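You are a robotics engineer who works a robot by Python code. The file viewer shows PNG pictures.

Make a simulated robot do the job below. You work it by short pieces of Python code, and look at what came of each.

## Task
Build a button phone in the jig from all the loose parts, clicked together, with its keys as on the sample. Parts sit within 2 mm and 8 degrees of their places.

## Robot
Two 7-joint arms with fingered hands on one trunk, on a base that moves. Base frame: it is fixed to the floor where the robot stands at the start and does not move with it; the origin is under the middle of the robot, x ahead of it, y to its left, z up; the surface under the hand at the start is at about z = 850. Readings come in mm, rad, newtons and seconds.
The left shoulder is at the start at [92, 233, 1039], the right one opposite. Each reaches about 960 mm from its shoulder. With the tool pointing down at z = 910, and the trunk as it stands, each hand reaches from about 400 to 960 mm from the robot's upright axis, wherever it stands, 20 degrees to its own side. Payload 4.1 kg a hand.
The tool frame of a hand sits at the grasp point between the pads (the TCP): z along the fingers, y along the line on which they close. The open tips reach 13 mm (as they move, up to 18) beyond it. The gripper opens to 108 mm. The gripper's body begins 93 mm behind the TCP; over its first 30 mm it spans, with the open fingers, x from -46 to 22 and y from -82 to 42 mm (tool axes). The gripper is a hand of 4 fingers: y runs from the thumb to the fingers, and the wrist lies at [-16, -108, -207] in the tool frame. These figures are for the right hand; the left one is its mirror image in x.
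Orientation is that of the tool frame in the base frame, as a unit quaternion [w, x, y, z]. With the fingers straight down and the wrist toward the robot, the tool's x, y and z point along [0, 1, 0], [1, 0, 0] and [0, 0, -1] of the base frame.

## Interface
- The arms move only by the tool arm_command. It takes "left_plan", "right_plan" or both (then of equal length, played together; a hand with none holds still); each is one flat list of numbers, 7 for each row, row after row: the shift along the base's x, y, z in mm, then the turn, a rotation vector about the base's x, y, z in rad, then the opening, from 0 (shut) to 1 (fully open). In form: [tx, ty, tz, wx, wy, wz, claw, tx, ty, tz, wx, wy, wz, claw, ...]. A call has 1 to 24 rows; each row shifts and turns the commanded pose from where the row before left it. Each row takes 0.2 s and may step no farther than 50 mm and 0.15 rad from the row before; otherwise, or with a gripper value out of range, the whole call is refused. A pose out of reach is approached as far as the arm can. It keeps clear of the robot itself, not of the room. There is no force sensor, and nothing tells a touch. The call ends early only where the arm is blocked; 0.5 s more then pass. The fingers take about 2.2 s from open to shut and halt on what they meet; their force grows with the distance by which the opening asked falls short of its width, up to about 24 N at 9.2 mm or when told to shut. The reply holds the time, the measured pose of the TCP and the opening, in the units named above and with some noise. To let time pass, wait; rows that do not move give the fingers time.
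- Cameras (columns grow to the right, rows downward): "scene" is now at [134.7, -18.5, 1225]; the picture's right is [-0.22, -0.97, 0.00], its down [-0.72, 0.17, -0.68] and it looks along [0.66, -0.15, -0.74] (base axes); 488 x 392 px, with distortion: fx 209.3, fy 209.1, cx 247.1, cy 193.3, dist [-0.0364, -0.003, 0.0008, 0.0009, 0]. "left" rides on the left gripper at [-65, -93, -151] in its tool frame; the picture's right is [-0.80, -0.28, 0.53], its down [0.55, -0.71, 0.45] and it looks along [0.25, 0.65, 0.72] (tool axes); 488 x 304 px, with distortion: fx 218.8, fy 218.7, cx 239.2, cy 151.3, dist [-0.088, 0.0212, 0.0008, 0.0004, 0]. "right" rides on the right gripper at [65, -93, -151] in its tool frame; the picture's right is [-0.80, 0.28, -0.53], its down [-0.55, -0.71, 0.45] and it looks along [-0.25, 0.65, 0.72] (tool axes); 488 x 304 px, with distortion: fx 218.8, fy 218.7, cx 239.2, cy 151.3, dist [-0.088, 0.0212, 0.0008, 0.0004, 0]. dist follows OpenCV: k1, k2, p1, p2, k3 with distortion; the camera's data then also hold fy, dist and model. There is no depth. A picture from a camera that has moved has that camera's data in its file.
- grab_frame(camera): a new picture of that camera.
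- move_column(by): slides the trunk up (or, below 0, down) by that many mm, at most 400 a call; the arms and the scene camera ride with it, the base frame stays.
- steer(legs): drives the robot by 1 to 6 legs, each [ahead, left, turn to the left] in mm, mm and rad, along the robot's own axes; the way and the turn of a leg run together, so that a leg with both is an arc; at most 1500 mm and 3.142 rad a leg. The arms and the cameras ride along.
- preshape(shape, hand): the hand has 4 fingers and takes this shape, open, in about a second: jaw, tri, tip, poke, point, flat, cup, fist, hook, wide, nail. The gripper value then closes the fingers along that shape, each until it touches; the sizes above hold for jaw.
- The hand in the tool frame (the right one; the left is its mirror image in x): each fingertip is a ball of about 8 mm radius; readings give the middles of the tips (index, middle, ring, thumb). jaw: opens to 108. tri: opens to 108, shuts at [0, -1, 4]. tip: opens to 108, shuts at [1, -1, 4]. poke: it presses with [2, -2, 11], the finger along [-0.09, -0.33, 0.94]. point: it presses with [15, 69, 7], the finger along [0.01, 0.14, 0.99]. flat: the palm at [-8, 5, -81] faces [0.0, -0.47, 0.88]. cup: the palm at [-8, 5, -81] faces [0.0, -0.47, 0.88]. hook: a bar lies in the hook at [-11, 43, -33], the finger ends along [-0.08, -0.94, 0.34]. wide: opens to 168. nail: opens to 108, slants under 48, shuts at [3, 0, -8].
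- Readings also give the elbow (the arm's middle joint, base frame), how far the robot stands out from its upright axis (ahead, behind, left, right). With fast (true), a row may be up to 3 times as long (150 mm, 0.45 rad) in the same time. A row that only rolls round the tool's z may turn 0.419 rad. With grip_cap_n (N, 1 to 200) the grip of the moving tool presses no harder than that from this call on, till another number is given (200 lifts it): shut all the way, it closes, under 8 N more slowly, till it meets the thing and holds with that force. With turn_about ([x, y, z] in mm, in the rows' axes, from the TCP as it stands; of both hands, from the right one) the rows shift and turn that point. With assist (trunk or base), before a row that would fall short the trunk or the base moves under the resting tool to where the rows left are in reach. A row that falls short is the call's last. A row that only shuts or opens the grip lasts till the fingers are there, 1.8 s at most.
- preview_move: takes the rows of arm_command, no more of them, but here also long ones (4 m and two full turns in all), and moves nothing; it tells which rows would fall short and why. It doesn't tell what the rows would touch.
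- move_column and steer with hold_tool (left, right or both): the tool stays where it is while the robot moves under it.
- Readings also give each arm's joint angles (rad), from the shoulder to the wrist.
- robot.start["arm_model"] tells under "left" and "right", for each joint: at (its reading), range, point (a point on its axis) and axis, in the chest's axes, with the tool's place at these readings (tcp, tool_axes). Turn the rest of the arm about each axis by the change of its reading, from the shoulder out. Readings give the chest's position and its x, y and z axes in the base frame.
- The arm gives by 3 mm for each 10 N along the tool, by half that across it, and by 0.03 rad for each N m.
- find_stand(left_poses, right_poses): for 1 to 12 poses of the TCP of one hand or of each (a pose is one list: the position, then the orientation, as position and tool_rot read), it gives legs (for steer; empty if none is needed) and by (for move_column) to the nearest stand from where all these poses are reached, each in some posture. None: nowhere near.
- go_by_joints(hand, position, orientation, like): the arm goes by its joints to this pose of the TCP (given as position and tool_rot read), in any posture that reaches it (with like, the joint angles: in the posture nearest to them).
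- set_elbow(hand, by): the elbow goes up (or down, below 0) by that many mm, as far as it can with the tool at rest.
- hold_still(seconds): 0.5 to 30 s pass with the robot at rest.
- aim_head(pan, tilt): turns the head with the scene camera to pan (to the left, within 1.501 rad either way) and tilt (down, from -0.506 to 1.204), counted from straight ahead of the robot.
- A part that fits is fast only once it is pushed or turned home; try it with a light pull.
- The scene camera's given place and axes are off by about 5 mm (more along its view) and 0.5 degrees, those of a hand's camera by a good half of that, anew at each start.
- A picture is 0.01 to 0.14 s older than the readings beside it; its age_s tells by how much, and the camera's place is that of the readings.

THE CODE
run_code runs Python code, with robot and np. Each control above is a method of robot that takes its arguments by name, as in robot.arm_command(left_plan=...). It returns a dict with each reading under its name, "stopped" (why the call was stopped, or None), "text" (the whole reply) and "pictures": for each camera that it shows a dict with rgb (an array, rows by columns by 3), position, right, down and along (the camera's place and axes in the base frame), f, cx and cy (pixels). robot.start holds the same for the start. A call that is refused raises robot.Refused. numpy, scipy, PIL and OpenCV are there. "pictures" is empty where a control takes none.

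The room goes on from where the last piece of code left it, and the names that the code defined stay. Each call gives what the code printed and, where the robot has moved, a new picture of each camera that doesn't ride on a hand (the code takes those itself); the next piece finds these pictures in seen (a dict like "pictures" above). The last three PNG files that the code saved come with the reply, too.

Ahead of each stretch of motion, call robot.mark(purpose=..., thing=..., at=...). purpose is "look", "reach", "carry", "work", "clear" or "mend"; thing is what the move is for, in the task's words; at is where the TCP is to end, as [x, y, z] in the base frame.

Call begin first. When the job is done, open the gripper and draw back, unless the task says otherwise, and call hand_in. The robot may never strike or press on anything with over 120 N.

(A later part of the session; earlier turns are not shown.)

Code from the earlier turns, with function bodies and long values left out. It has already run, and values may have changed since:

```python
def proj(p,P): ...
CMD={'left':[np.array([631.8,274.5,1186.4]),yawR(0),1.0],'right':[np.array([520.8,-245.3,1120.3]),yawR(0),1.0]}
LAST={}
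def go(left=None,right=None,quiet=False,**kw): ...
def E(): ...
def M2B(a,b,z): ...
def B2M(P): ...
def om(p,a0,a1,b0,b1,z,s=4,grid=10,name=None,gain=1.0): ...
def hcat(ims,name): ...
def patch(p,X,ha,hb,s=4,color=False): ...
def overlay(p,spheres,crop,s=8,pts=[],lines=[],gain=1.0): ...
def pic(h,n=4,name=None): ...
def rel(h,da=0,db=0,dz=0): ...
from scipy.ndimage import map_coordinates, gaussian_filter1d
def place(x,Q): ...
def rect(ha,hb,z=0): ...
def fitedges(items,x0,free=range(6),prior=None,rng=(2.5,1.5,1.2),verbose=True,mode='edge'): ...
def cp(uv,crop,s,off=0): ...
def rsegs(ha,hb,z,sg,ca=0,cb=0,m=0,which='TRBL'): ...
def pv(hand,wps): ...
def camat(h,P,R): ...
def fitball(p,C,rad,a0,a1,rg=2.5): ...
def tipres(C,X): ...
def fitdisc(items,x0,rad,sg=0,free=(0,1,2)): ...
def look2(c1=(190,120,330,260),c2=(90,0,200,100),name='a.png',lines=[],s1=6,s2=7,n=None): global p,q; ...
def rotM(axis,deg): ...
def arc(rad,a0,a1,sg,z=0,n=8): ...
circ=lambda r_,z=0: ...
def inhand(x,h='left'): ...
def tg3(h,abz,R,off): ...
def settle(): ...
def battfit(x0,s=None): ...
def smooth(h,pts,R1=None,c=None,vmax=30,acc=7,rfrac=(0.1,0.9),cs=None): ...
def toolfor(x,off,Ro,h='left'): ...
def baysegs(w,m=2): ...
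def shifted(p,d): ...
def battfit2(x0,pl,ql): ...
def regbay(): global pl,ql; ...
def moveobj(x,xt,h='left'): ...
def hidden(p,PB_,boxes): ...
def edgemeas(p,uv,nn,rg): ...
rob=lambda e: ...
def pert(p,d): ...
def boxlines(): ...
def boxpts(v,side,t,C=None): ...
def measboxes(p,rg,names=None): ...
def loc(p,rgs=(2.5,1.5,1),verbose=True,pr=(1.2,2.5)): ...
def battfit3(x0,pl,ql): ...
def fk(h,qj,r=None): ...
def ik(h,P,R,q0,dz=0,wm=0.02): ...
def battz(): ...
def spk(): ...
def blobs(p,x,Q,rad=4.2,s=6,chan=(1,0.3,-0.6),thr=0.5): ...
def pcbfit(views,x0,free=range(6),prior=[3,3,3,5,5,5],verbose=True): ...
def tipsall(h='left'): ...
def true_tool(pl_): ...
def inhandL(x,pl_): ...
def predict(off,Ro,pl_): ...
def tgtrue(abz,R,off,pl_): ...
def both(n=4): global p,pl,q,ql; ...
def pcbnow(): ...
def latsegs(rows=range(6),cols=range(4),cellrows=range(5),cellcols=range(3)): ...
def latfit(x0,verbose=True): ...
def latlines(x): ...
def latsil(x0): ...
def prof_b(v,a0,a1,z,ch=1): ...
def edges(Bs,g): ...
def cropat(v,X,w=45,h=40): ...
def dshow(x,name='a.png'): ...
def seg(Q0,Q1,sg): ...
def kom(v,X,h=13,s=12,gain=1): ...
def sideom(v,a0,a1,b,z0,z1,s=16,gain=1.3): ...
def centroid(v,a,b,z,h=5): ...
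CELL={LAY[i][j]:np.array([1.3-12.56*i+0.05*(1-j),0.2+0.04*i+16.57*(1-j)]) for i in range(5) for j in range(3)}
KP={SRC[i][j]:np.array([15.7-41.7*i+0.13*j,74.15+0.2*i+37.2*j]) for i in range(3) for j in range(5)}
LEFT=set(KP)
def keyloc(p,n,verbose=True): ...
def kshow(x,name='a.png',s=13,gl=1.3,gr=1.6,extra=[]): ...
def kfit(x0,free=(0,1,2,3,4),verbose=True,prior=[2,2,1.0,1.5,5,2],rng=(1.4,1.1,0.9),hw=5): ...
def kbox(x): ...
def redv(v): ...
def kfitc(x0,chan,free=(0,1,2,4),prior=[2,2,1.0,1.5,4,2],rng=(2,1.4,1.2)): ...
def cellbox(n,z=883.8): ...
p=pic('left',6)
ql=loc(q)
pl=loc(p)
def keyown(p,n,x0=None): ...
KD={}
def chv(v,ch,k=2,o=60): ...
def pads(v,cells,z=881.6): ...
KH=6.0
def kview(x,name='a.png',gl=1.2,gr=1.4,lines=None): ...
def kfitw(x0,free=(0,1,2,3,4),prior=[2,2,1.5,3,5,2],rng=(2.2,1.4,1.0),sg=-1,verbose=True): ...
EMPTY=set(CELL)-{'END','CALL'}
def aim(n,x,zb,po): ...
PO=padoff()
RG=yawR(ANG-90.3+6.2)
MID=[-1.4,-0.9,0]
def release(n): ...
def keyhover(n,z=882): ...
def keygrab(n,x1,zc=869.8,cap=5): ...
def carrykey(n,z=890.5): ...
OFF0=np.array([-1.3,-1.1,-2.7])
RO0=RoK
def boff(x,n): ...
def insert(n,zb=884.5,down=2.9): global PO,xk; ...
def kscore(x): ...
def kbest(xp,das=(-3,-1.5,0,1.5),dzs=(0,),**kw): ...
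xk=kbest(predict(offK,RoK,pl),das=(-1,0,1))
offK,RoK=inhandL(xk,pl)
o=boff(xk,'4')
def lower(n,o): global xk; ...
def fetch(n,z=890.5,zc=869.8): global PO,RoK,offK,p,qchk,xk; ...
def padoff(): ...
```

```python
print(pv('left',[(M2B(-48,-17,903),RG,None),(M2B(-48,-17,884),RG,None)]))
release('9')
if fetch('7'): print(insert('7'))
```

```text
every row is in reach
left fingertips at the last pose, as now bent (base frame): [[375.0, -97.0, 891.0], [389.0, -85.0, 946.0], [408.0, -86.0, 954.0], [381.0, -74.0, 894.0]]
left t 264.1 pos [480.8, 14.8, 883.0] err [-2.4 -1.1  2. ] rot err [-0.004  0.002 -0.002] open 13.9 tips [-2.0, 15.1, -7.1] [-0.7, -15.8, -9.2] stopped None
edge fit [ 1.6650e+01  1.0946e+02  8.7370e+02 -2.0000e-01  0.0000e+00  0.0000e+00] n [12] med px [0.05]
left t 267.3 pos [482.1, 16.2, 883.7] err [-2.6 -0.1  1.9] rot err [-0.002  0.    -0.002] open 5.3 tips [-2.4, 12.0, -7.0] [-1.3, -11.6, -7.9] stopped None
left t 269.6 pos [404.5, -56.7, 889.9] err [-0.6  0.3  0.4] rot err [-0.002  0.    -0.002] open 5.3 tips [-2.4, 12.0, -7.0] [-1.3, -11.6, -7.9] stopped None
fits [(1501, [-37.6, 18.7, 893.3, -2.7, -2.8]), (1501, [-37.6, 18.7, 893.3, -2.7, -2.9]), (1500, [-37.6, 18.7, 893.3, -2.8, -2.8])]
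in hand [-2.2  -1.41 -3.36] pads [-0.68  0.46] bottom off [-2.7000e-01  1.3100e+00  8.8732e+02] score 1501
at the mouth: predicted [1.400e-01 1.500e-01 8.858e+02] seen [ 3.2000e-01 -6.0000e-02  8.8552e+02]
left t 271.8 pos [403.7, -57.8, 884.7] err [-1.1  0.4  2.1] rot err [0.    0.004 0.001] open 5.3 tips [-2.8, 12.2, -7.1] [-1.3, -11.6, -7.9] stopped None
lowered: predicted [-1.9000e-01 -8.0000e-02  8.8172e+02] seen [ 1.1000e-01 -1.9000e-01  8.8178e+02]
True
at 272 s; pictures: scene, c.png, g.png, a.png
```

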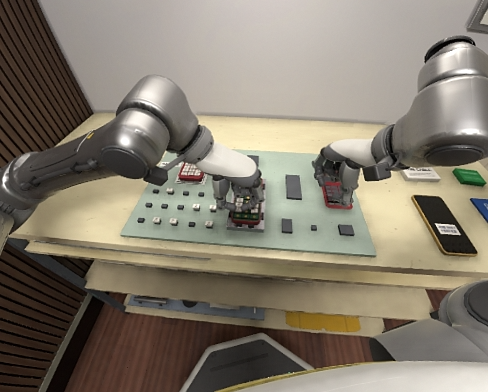

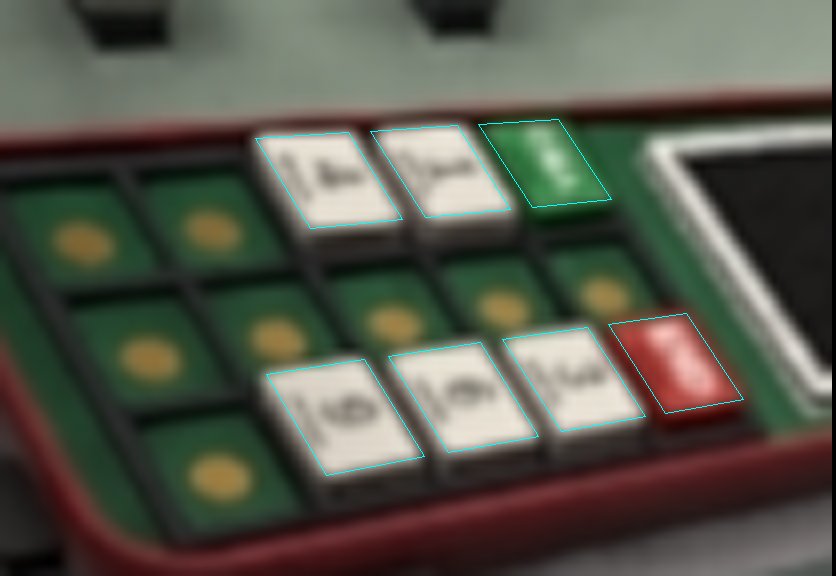

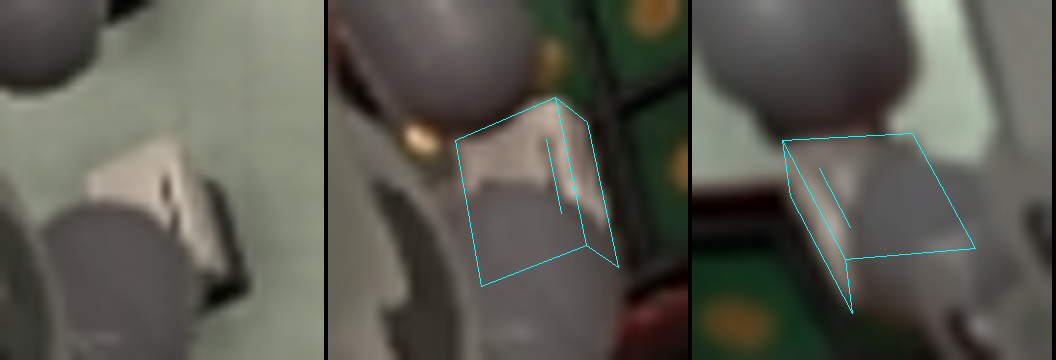

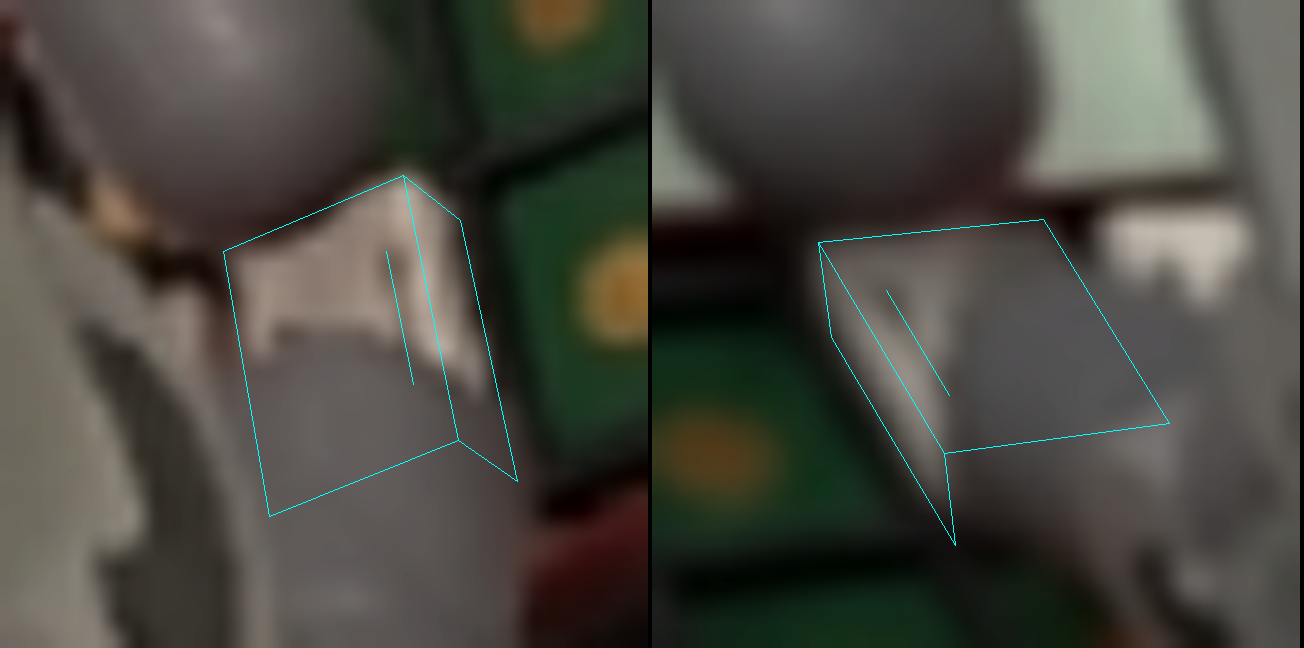

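```python
PO=np.array([-0.68,0.52])
release('7')
ok=fetch('#');print(ok)
def cellbox(n,z=883.6): return [place([*(CELL[n]+PO),z,-0.2,0,0],rect(5.55,7.55))]
L=cellbox('#')+cellbox('0')+cellbox('*')
hcat([overlay(v,[],cropat(v,[-50,0,884],34,34),9,lines=L,gain=g) for v,g in((pl,1.9),(ql,2.2))],'b.png')
for v in (pl,ql): print(np.round(v['d'],1),{c:np.round(np.array(centroid(v,*(CELL[c]+PO),881.6,4.2))-CELL[c],2).tolist() for c in ['*','0']})
```

```text
left t 275.0 pos [392.0, 7.1, 882.7] err [-0.5  1.2  1.7] rot err [-0.    -0.002  0.   ] open 14.2 tips [-3.3, 14.8, -7.2] [-1.8, -16.4, -8.9] stopped None
edge fit [-6.786e+01  7.572e+01  8.737e+02 -2.000e-01  0.000e+00  0.000e+00] n [13] med px [0.09]
left t 278.0 pos [390.7, 6.2, 882.9] err [-1.   0.8  1.1] rot err [ 0.002 -0.002  0.   ] open 7.2 tips [-3.3, 11.5, -6.7] [-1.4, -12.5, -9.6] stopped None
left t 280.0 pos [381.8, -83.9, 890.3] err [-1.3  0.8  0.8] rot err [0.002 0.004 0.   ] open 7.2 tips [-3.3, 11.5, -6.7] [-1.4, -12.5, -9.6] stopped None
fits [(1335, [-49.2, -14.5, 893.0, -0.6, -0.1]), (1333, [-49.3, -14.5, 893.1, -0.4, -0.4]), (1332, [-49.3, -14.5, 893.1, -0.4, -0.3])]
in hand [-1.03 -0.97 -2.79] pads [-0.68  0.52] bottom off [4.4000e-01 1.1900e+00 8.8704e+02] score 1335
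True
[-0.2 -0.6 -0.1 -0.3  0.6  1.1] {'*': [2.22, 4.02], '0': [1.04, 1.82]}
[ 0.9  0.7  0.7 -0.3  0.5  0.1] {'*': [2.01, 2.8], '0': [-0.29, -2.07]}
at 280 s; pictures: scene, c.png, g.png, b.png
```

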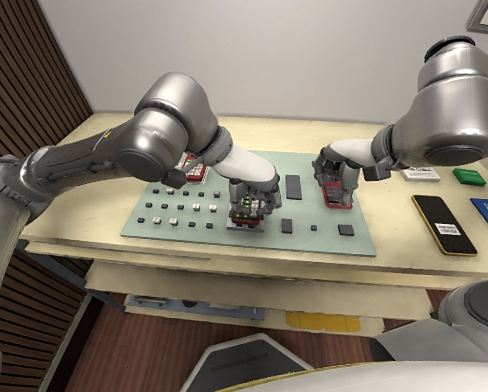

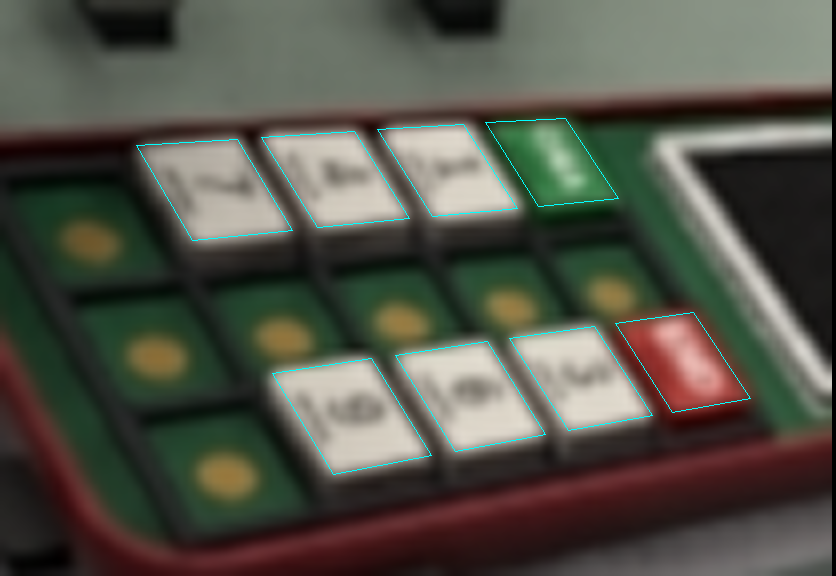

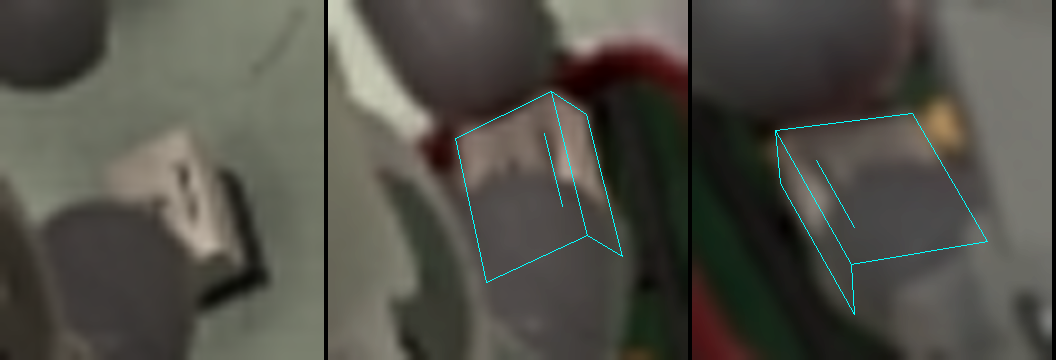

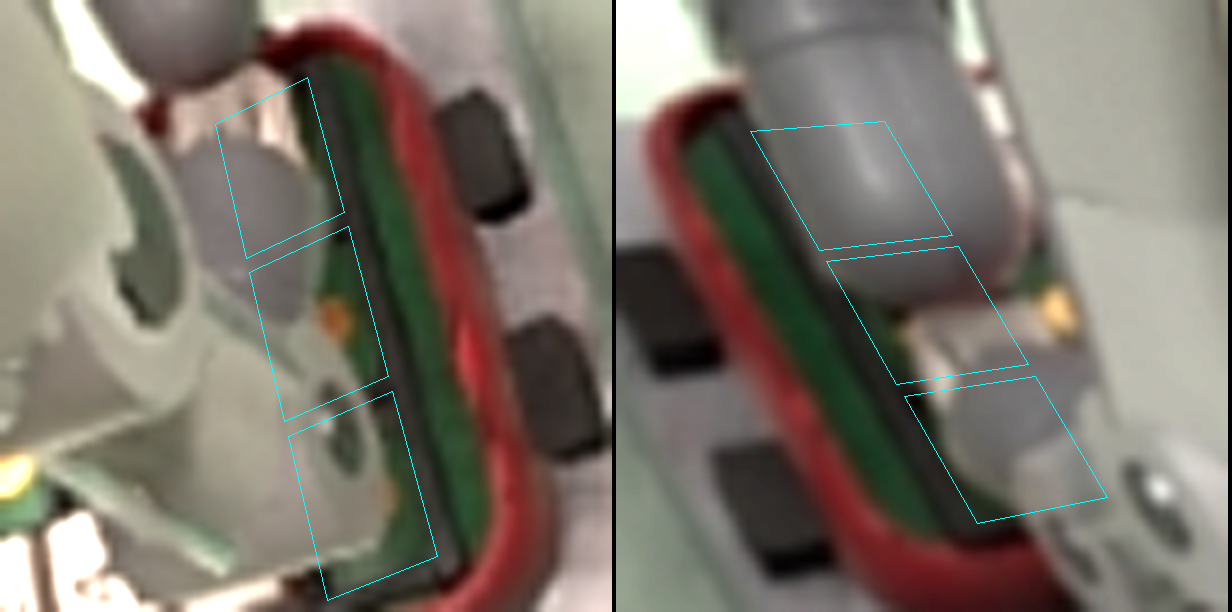

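```python
ok=insert('#');print(ok)
if ok:
    release('#')
    if fetch('*'): print(insert('*'))
```

```text
at the mouth: predicted [-3.0000e-02  2.5000e-01  8.8484e+02] seen [3.0000e-02 2.3000e-01 8.8476e+02]
left t 282.1 pos [381.7, -85.0, 884.6] err [-0.5  1.   0.8] rot err [0.    0.004 0.   ] open 7.3 tips [-3.3, 11.5, -6.7] [-2.4, -12.4, -8.8] stopped None
lowered: predicted [ 4.3000e-01 -5.2000e-01  8.8117e+02] seen [ 3.5000e-01 -3.1000e-01  8.8145e+02]
True
left t 286.1 pos [503.7, 87.1, 880.7] err [-2.1  0.3 -0.3] rot err [0.    0.004 0.   ] open 13.9 tips [-2.2, 14.7, -5.8] [-0.8, -15.2, -9.3] stopped None
edge fit [ 1.5650e+01  1.8604e+02  8.7370e+02 -2.0000e-01  0.0000e+00  0.0000e+00] n [12] med px [0.08]
left t 289.3 pos [505.5, 88.3, 881.3] err [-0.9  1.4 -0.5] rot err [0.    0.004 0.   ] open 4.2 tips [-3.0, 12.0, -7.0] [-2.2, -12.1, -7.2] stopped None
left t 291.7 pos [392.2, -52.5, 890.4] err [-0.9  0.7  0.9] rot err [0.002 0.004 0.   ] open 3.6 tips [-3.0, 12.0, -7.0] [-2.2, -12.1, -7.2] stopped None
fits [(1170, [-49.3, 18.8, 892.8, -0.1, -3.3]), (1170, [-49.3, 18.9, 892.9, -0.2, -3.2]), (1169, [-49.3, 18.9, 892.8, -0.3, -2.8])]
in hand [-1.59 -0.83 -2.68] pads [-0.68  0.52] bottom off [5.8000e-01 1.3700e+00 8.8686e+02] score 1170
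at the mouth: predicted [ 1.300e-01 -4.200e-01  8.854e+02] seen [ 1.2000e-01 -3.4000e-01  8.8551e+02]
left t 293.8 pos [391.7, -53.3, 884.1] err [-0.4  0.6  0.8] rot err [0.    0.004 0.   ] open 3.5 tips [-1.9, 11.8, -6.0] [-2.2, -12.1, -7.2] stopped None
lowered: predicted [-9.0000e-02 -2.1000e-01  8.8163e+02] seen [ 2.2000e-01 -2.3000e-01  8.8177e+02]
True
at 294 s; pictures: scene, c.png, g.png, a.png
```

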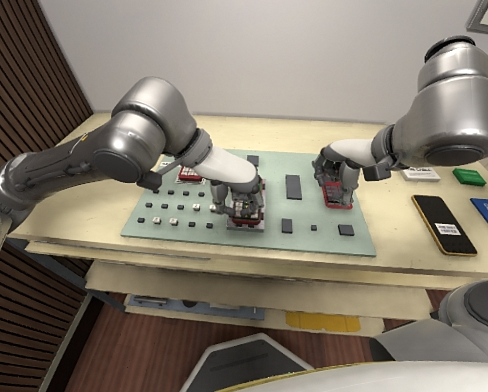

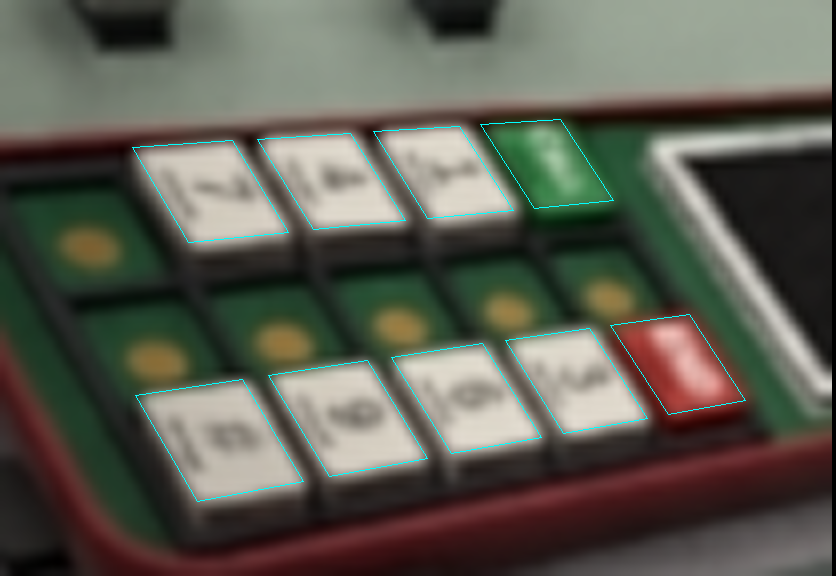

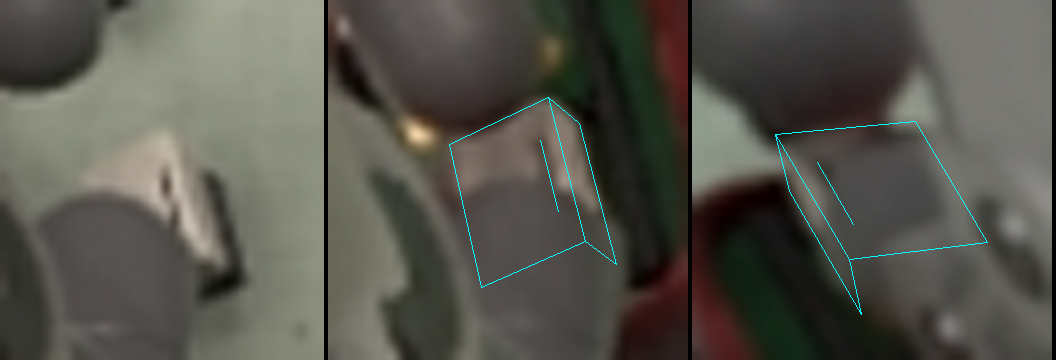

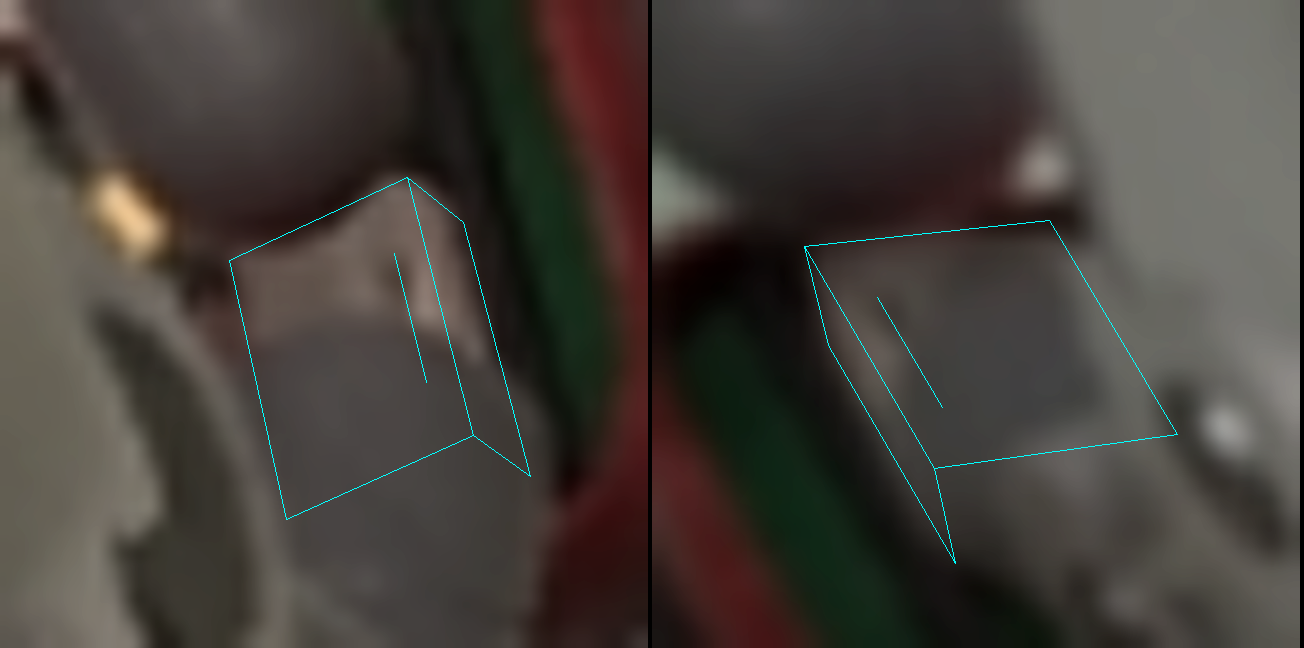

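```python
def carrykey(n,z=890.5):
    Ph=tg3('left',(*(CELL[n]+PO),z),RG,MID)+[0.3,0.1,0]; P0=CMD['left'][0]
    u=(Ph-P0)*[1,1,0];u/=np.linalg.norm(u)
    go(left=smooth('left',[np.r_[P0[:2]+u[:2]*6,904],np.r_[Ph[:2]-u[:2]*2,904],Ph],RG,None,vmax=36,acc=7))
OFF0=np.array([-1.4,-0.9,-2.2])
release('*')
ok=fetch('MENU',z=891.5,zc=870.5);print(ok)
kview(xk,gl=1.5,gr=1.8)
```

```text
left t 297.5 pos [470.5, -19.1, 883.5] err [-1.4  0.4  2.5] rot err [0.    0.004 0.   ] open 13.3 tips [-2.2, 14.0, -7.5] [-0.9, -15.7, -7.8] stopped None
edge fit [ 1.447e+01  7.374e+01  8.737e+02 -2.000e-01  0.000e+00  0.000e+00] n [12] med px [0.25]
left t 300.4 pos [470.0, -19.7, 884.3] err [-1.3  0.5  1.8] rot err [0.    0.004 0.   ] open 4.6 tips [-3.1, 12.1, -7.2] [-1.6, -11.8, -8.0] stopped None
left t 302.1 pos [435.3, -84.7, 893.5] err [-0.4  0.2  3. ] rot err [0.002 0.004 0.   ] open 4.6 tips [-3.1, 12.1, -7.2] [-1.6, -11.8, -8.0] stopped None
fits [(867, [1.4, 0.9, 893.8, -2.0, -0.0]), (867, [1.4, 0.9, 893.8, -2.0, 0.1]), (866, [1.4, 0.9, 893.8, -2.1, -0.1])]
in hand [-0.77 -0.49 -1.63] pads [-0.47 -0.29] bottom off [5.6000e-01 9.5000e-01 8.8775e+02] score 867
False
at 302 s; pictures: scene, c.png, g.png, a.png
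```

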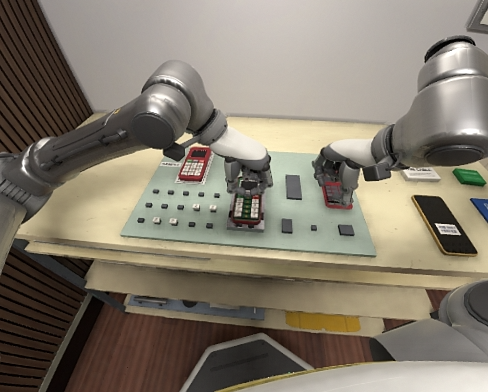

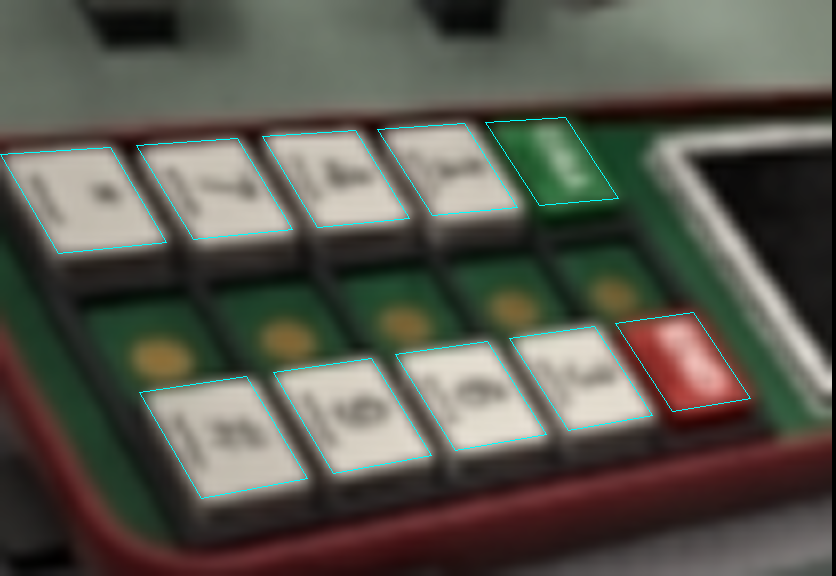

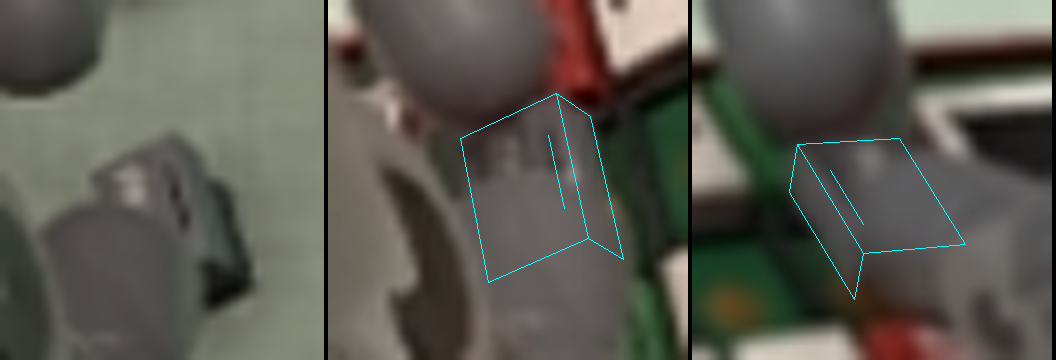

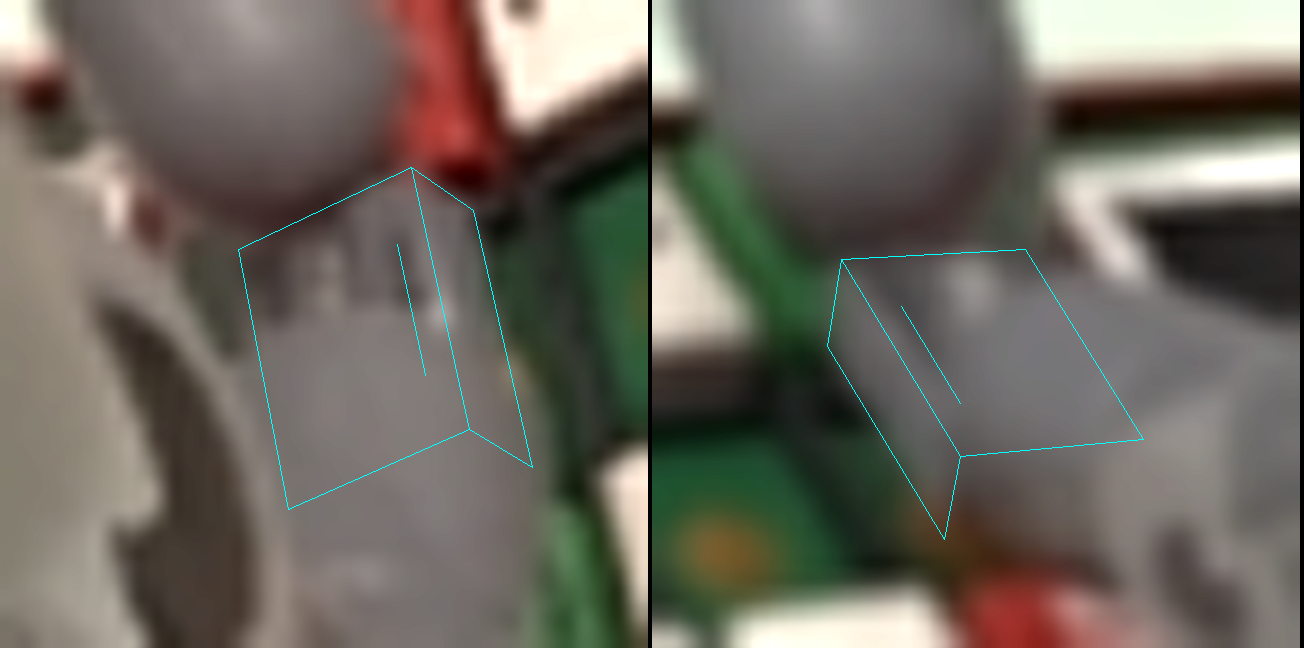

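```python
def centroid(v,a,b,z,h=4.2):
    im,ok=patch(v,(a,b,z),h,h,s=8,color=True)
    if not ok: return (np.nan,np.nan)
    g=(im[...,0]-im[...,2])/(im.sum(-1)+30); g=g-np.median(g); g=np.clip(g-0.4*g.max(),0,None)
    I,J=np.indices(g.shape); return a+h-((g*I).sum()/g.sum()+.5)/8, b+h-((g*J).sum()/g.sum()+.5)/8
PO=np.array([-0.68,0.52])
for v in (pl,ql): print(np.round(v['d'],1),{c:np.round(np.array(centroid(v,*(CELL[c]+PO),881.6,4.2))-CELL[c],2).tolist() for c in ['2','5','8','0']})
print(boff(xk,'MENU'))
hcat([om(v,-62,12,-30,30,881.6,s=8,gain=1.3) for v in (pl,ql)],'b.png')
```

```text
[-1.   0.  -1.3  0.4  0.1  0.6] {'2': [-0.43, 0.08], '5': [-0.46, 0.08], '8': [-0.52, 0.1], '0': [-0.47, 0.15]}
[ 1.5  0.2 -0.9 -1.   0.7 -0.4] {'2': [-0.39, 0.06], '5': [-0.55, -0.25], '8': [-0.5, -0.16], '0': [-0.45, -0.36]}
[7.62114679e-01 1.46606451e-01 8.87752800e+02]
at 302 s; pictures: b.png
```

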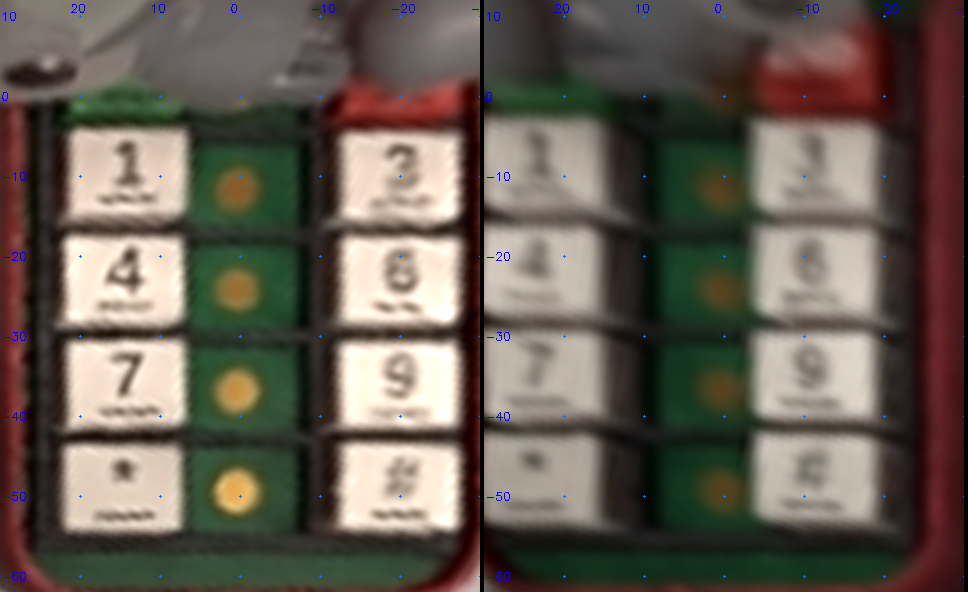

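```python
def padoff():
    cells=[c for c in EMPTY if CELL[c][0]<xk[0]-11]
    if len(cells)<1: return PO
    o=[np.median([np.array(centroid(v,*(CELL[c]+PO),881.6,4.2))-CELL[c] for c in cells],0) for v in (pl,ql)]
    o=np.array([(o[0][0]+o[1][0])/2,o[0][1]*.7+(o[1][1]+.2)*.3])
    return o if np.abs(o-PO).max()<0.7 else PO
PO=padoff();print(PO)
def insertm(n,zb=884.8,zend=882.5):
    global xk,PO
    xt=aim(n,xk,zb,PO)
    if abs(xk[3]+0.2)<1.2: xt[3]=xk[3]
    else: xt[3]=xk[3]*.3-.14
    Pt,Rt=moveobj(xk,xt); dz=CMD['left'][0][2]-Pt[2]
    go(left=[(Pt+[0,0,dz*.6],Rt,None),(Pt,None,None,1.2)],quiet=True)
    for it in range(3):
        both(8); PO=padoff(); xp=predict(offK,RoK,pl); xk=kfitw(xp,rng=(1.2,1.0),free=(0,1,2),verbose=False)
        o=boff(xp,n)*.7+boff(xk,n)*.3; print('at the mouth: predicted',np.round(boff(xp,n),2),'seen',np.round(boff(xk,n),2),'pads',np.round(PO,2))
        if abs(o[:2]).max()<0.9: break
        go(left=[(rel('left',-o[0],-o[1],0),None,None)],quiet=True)
    dn=o[2]-zend
    go(left=[(rel('left',-o[0]*.85,-o[1]*.85,-0.3),None,None),(rel('left',-o[0]*.85,-o[1]*.85,-dn),None,None,1.0)])
    both(8); xp=predict(offK,RoK,pl); xk=kfitw(xp,rng=(1.4,1.0),free=(0,1,2),verbose=False)
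    print('lowered: predicted',np.round(boff(xp,n),2),'seen',np.round(boff(xk,n),2)); kview(xp,gl=1.5,gr=1.8)
    return boff(xp,n)[2]<883.2
print(insertm('MENU'))
```

```text
[-0.46888252  0.05937702]
at the mouth: predicted [-3.3000e-01 -9.0000e-02  8.8458e+02] seen [-2.1000e-01  9.0000e-02  8.8477e+02] pads [-0.49  0.11]
left t 303.7 pos [433.8, -84.0, 888.3] err [-1.5  1.3  2.9] rot err [ 0.     0.004 -0.006] open 5.3 tips [-3.4, 11.2, -7.1] [-1.2, -13.1, -7.9] stopped None
lowered: predicted [ 1.2000e-01 -4.0000e-01  8.8306e+02] seen [-1.1000e-01  3.4000e-01  8.8361e+02]
True
at 305 s; pictures: scene, a.png
```

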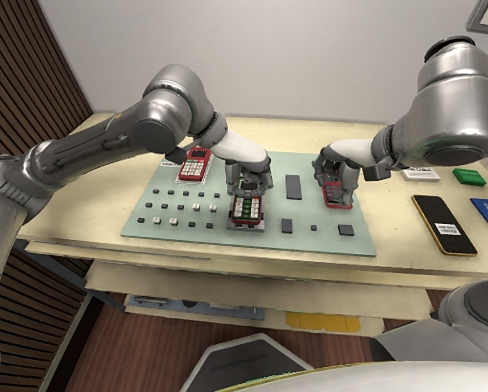

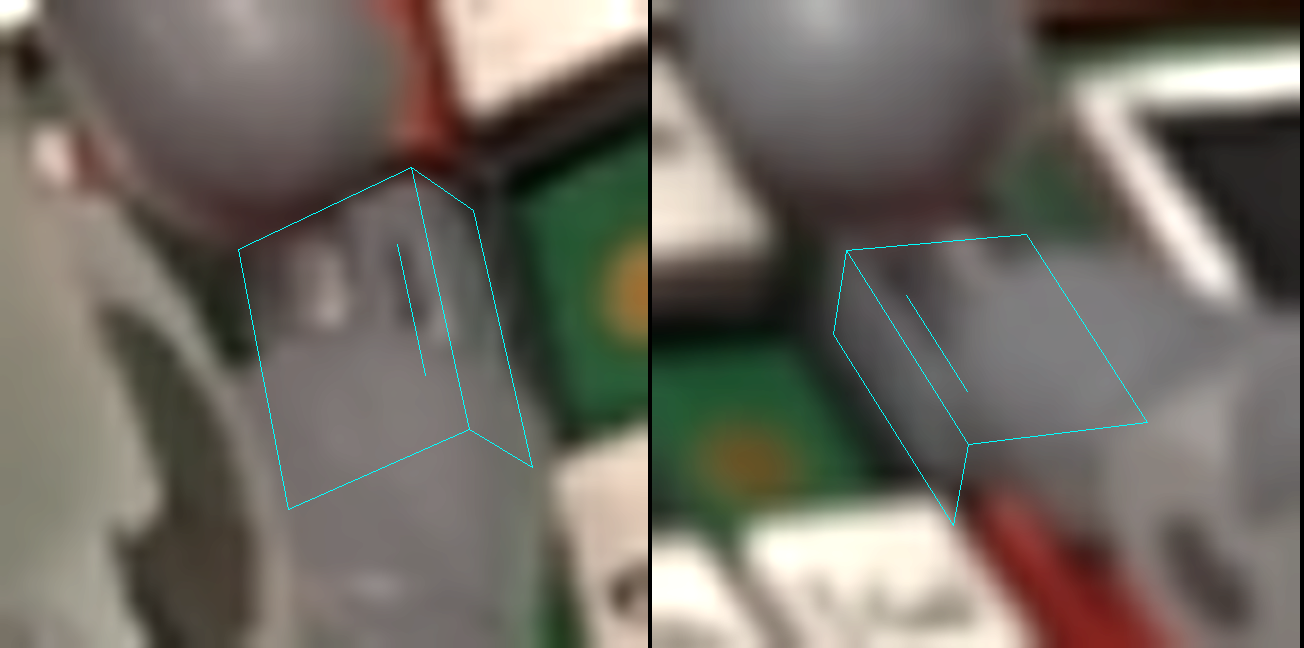

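```python
def releasem(n):
    robot.mark(purpose='clear',thing='key '+n,at=rel('left',0,0,15).tolist())
    go(left=[(None,None,10/108),(rel('left',0,0,1),None,None),(rel('left',0,0,11),None,None,5)]); EMPTY.discard(n)
    both(8)
    seat=[place([*(CELL[c]+PO),887.6,-0.2,0,0],rect(5,7)) for c in CELL if c not in EMPTY]
    hcat([overlay(v,[],cropat(v,[*CELL[n],887],30,30),11,lines=seat,gain=g) for v,g in((pl,1.3),(ql,1.5))],'a.png')
releasem('MENU')
```

```text
left t 306.3 pos [434.4, -85.0, 899.0] err [-0.9  0.3  2.6] rot err [ 0.     0.004 -0.006] open 9.1 tips [-2.4, 13.2, -7.7] [-1.3, -14.9, -8.1] stopped None
at 306 s; pictures: scene, a.png
```

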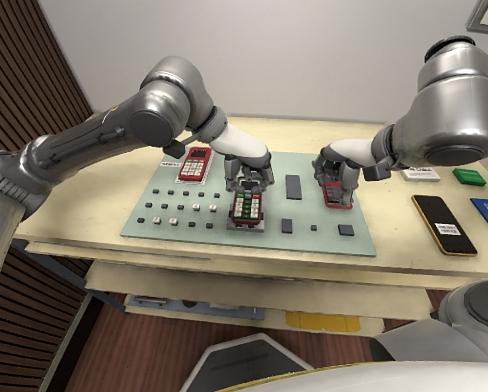

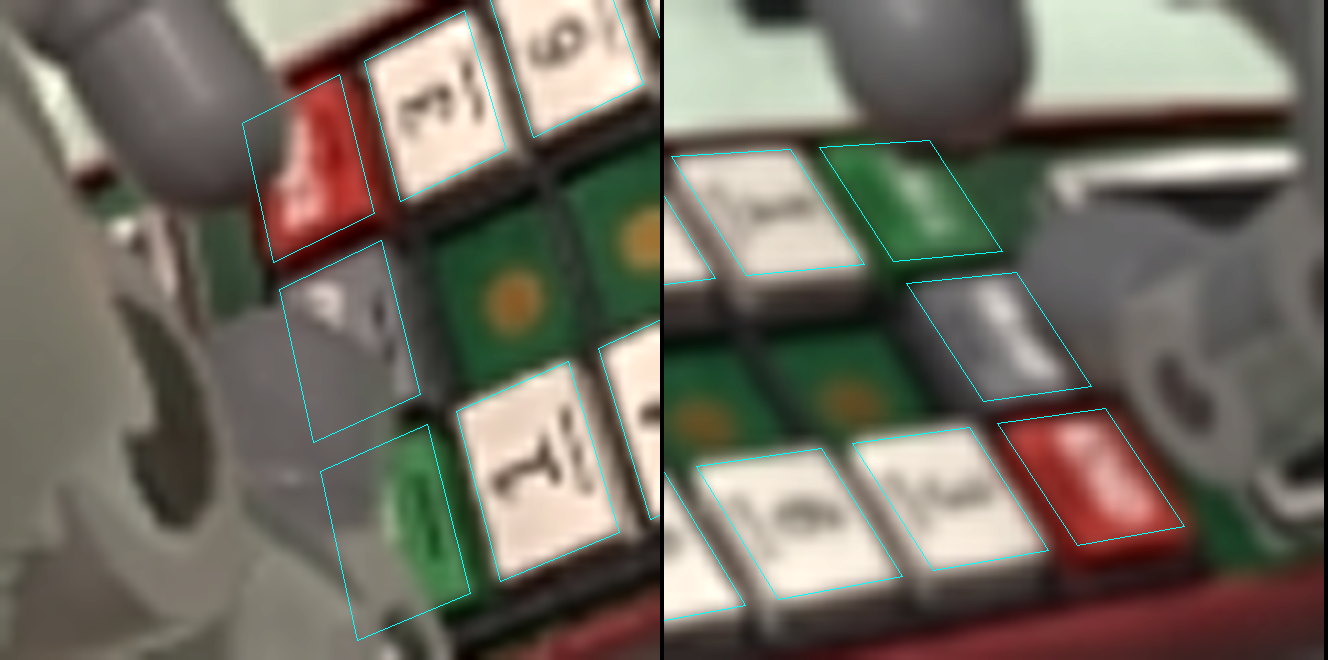

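```python
ok=fetch('2',z=891.5,zc=870.4);print(ok)
kview(xk,gl=1.2,gr=1.4)
```

```text
left t 308.3 pos [442.7, 29.9, 882.1] err [-0.8  1.3  1.1] rot err [ 0.002 -0.002  0.   ] open 14.6 tips [-1.7, 14.9, -7.0] [-1.6, -16.4, -9.7] stopped None
edge fit [-2.5400e+01  1.1267e+02  8.7370e+02 -2.0000e-01  0.0000e+00  0.0000e+00] n [13] med px [0.06]
left t 311.6 pos [442.7, 28.0, 883.7] err [-1.   0.2  1.3] rot err [ 0.004 -0.002  0.   ] open 0.1 tips [-3.2, 5.4, -7.2] [-1.8, -6.8, -9.2] stopped None
odd grip 0.1
False
at 312 s; pictures: scene, c.png, g.png, a.png
```

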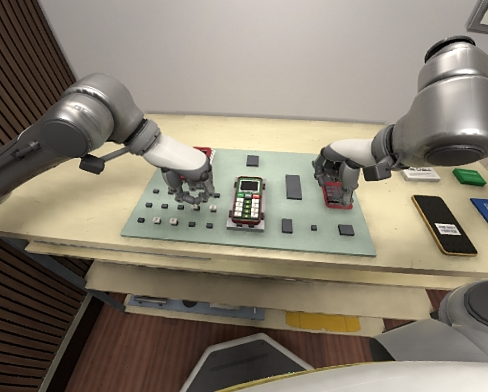

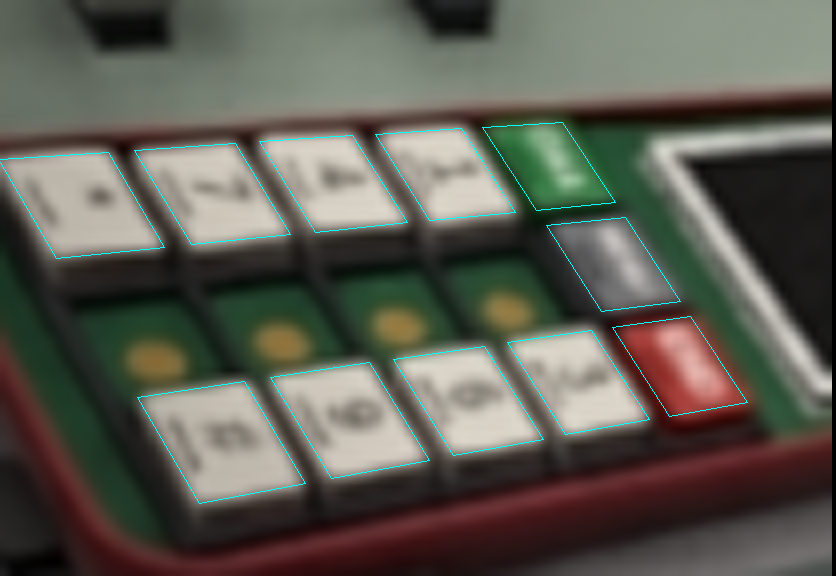

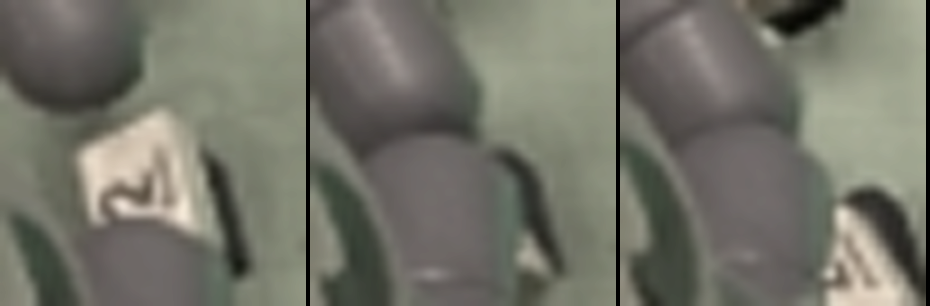

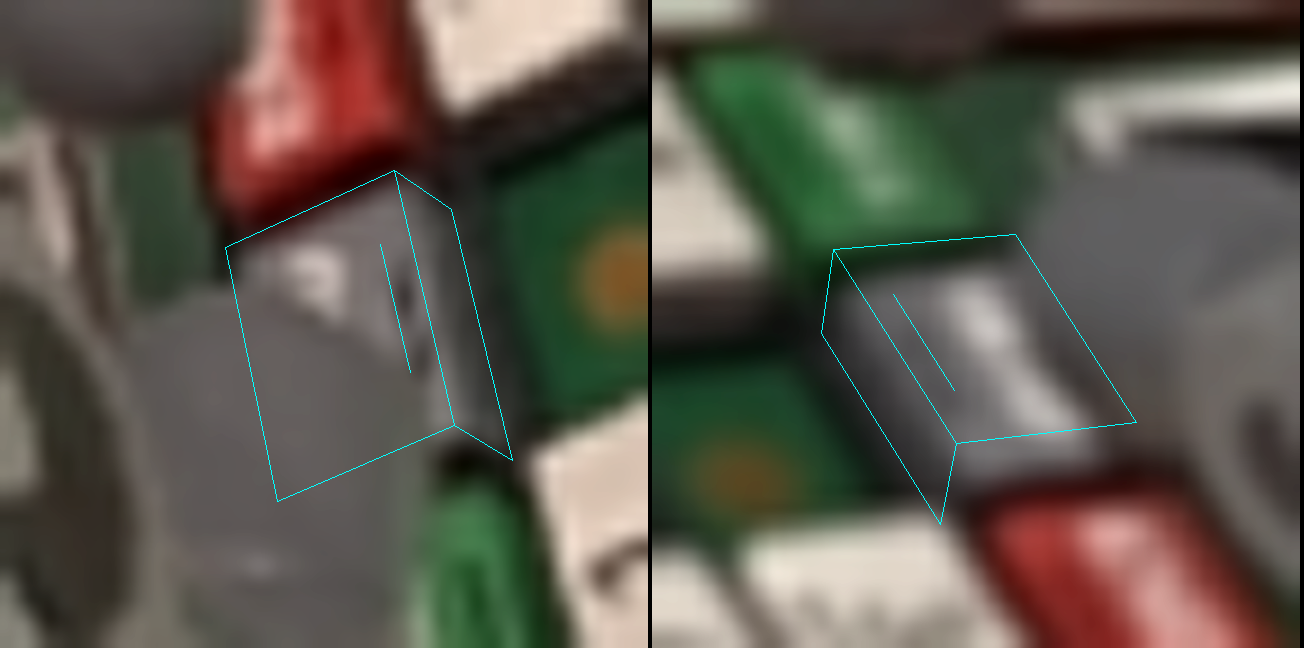

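```python
robot.mark(purpose='mend',thing='key 2',at=M2B(-24,115,871).tolist())
go(left=[(rel('left',0,4,-1),None,18/108),(None,None,None),(None,None,None)],grip_cap_n=30)
ph=pic('left',8);qchk=loc(pic('right',8),verbose=False);phl=loc(ph)
print(KD['2']['r0']['left_position'],KD['2']['r1']['left_opening'],KD['2']['r1']['left_fingertips'])
x0=np.array([*KP['2'],873.7,-0.2,0,0])
hcat([overlay(ph,[],[225,165,285,225],11,lines=kbox(x0)),overlay(qchk,[],cropat(qchk,x0,24,24),12,lines=kbox(x0),gain=1.2)],'a.png')
hcat([om(v,-42,-10,95,135,873.7,s=14,grid=5,gain=1.2) for v in (ph,qchk)],'b.png')
```

```text
left t 312.5 pos [443.2, 32.2, 883.0] err [-1.7  0.6  1.6] rot err [ 0.004 -0.002  0.   ] open 17.2 tips [-1.9, 16.1, -6.7] [-0.9, -16.9, -9.2] stopped None
left loc [0.0, -0.7, -0.1, -0.3, -0.2, 3.6] n 159 med 0.1 shift at jig [ 0.99 -0.36]
[443.2, 29.1, 872.4] 2.8 [[-2.8, 5.6, -8.4], [9.2, -5.4, -55.8], [26.8, -7.4, -65.7], [-1.9, -7.3, -10.2]]
at 313 s; pictures: scene, a.png, b.png
```

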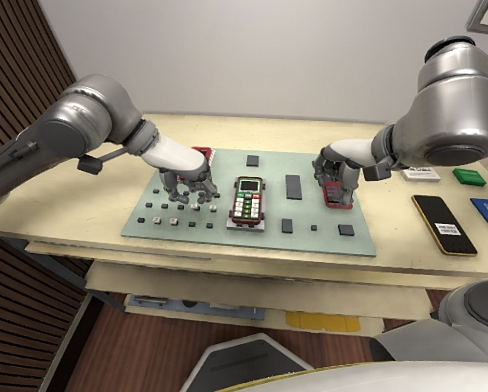

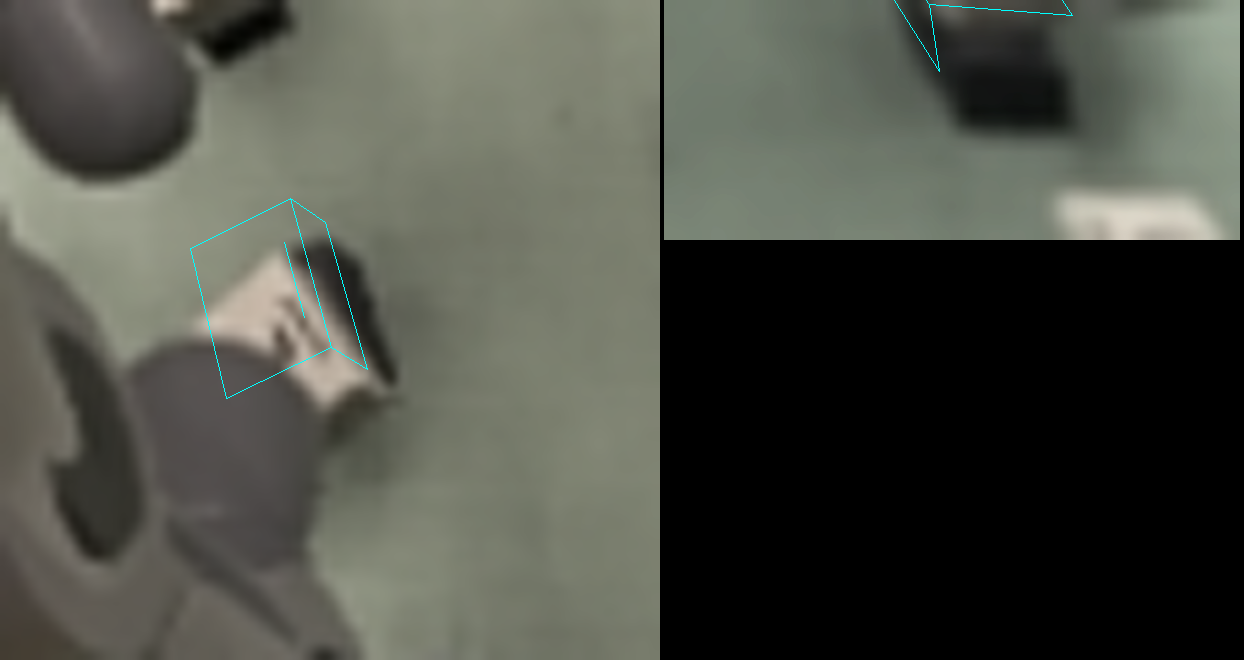

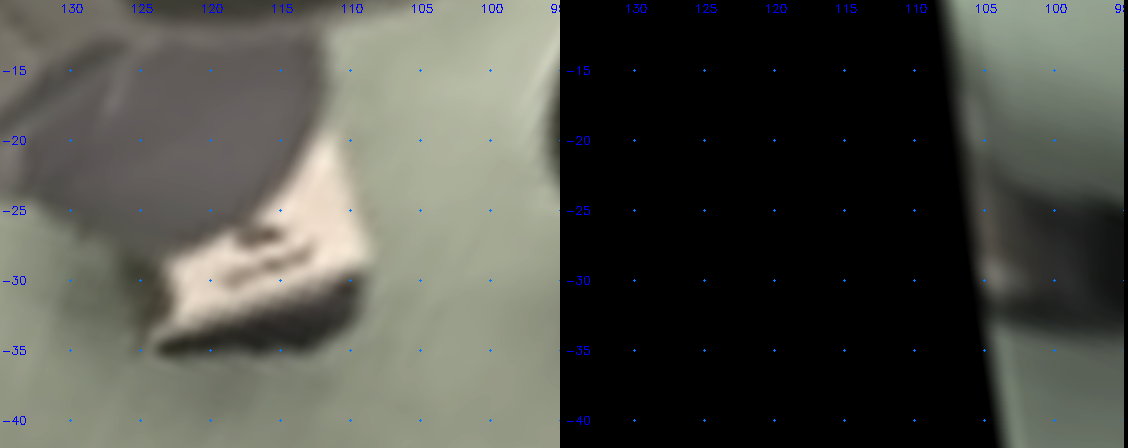

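```python
own=[([4.5,-7,0],[-4.5,-7,0],-1),([-5,-6,0],[-5,6,0],-1),([-3.4,-3.3,0],[-3.4,3.3,0],'D'),([-4.5,7,0],[-1,7,0],-1)]
x1=fitedges([(ph,own,1)],[-25.7,116.9,873.7,18,0,0],free=[0,1,3],prior=[2,2,1,5,1,1],rng=(1.4,1.0))
hcat([overlay(ph,[],[225,165,285,225],11,lines=kbox(x1))],'a.png')
R2=rotM('z',x1[3]+0.2)*RG
P=np.array(LAST['r']['left_position']); d=M2B(x1[0],x1[1],0)-R2.apply(MID)-P
P1=np.r_[(CMD['left'][0]+d)[:2],869.6]
print(B2M(P1),pv('left',[(P1,R2,None)]))
```

```text
edge fit [-26.01 116.68 873.7   16.1    0.     0.  ] n [18] med px [0.09]
[-22.62464146 116.34751037 869.6       ] every row is in reach
left fingertips at the last pose, as now bent (base frame): [[444.0, 18.0, 878.0], [453.0, 40.0, 922.0], [471.0, 43.0, 931.0], [442.0, 51.0, 880.0]]
at 313 s; pictures: scene, a.png
```

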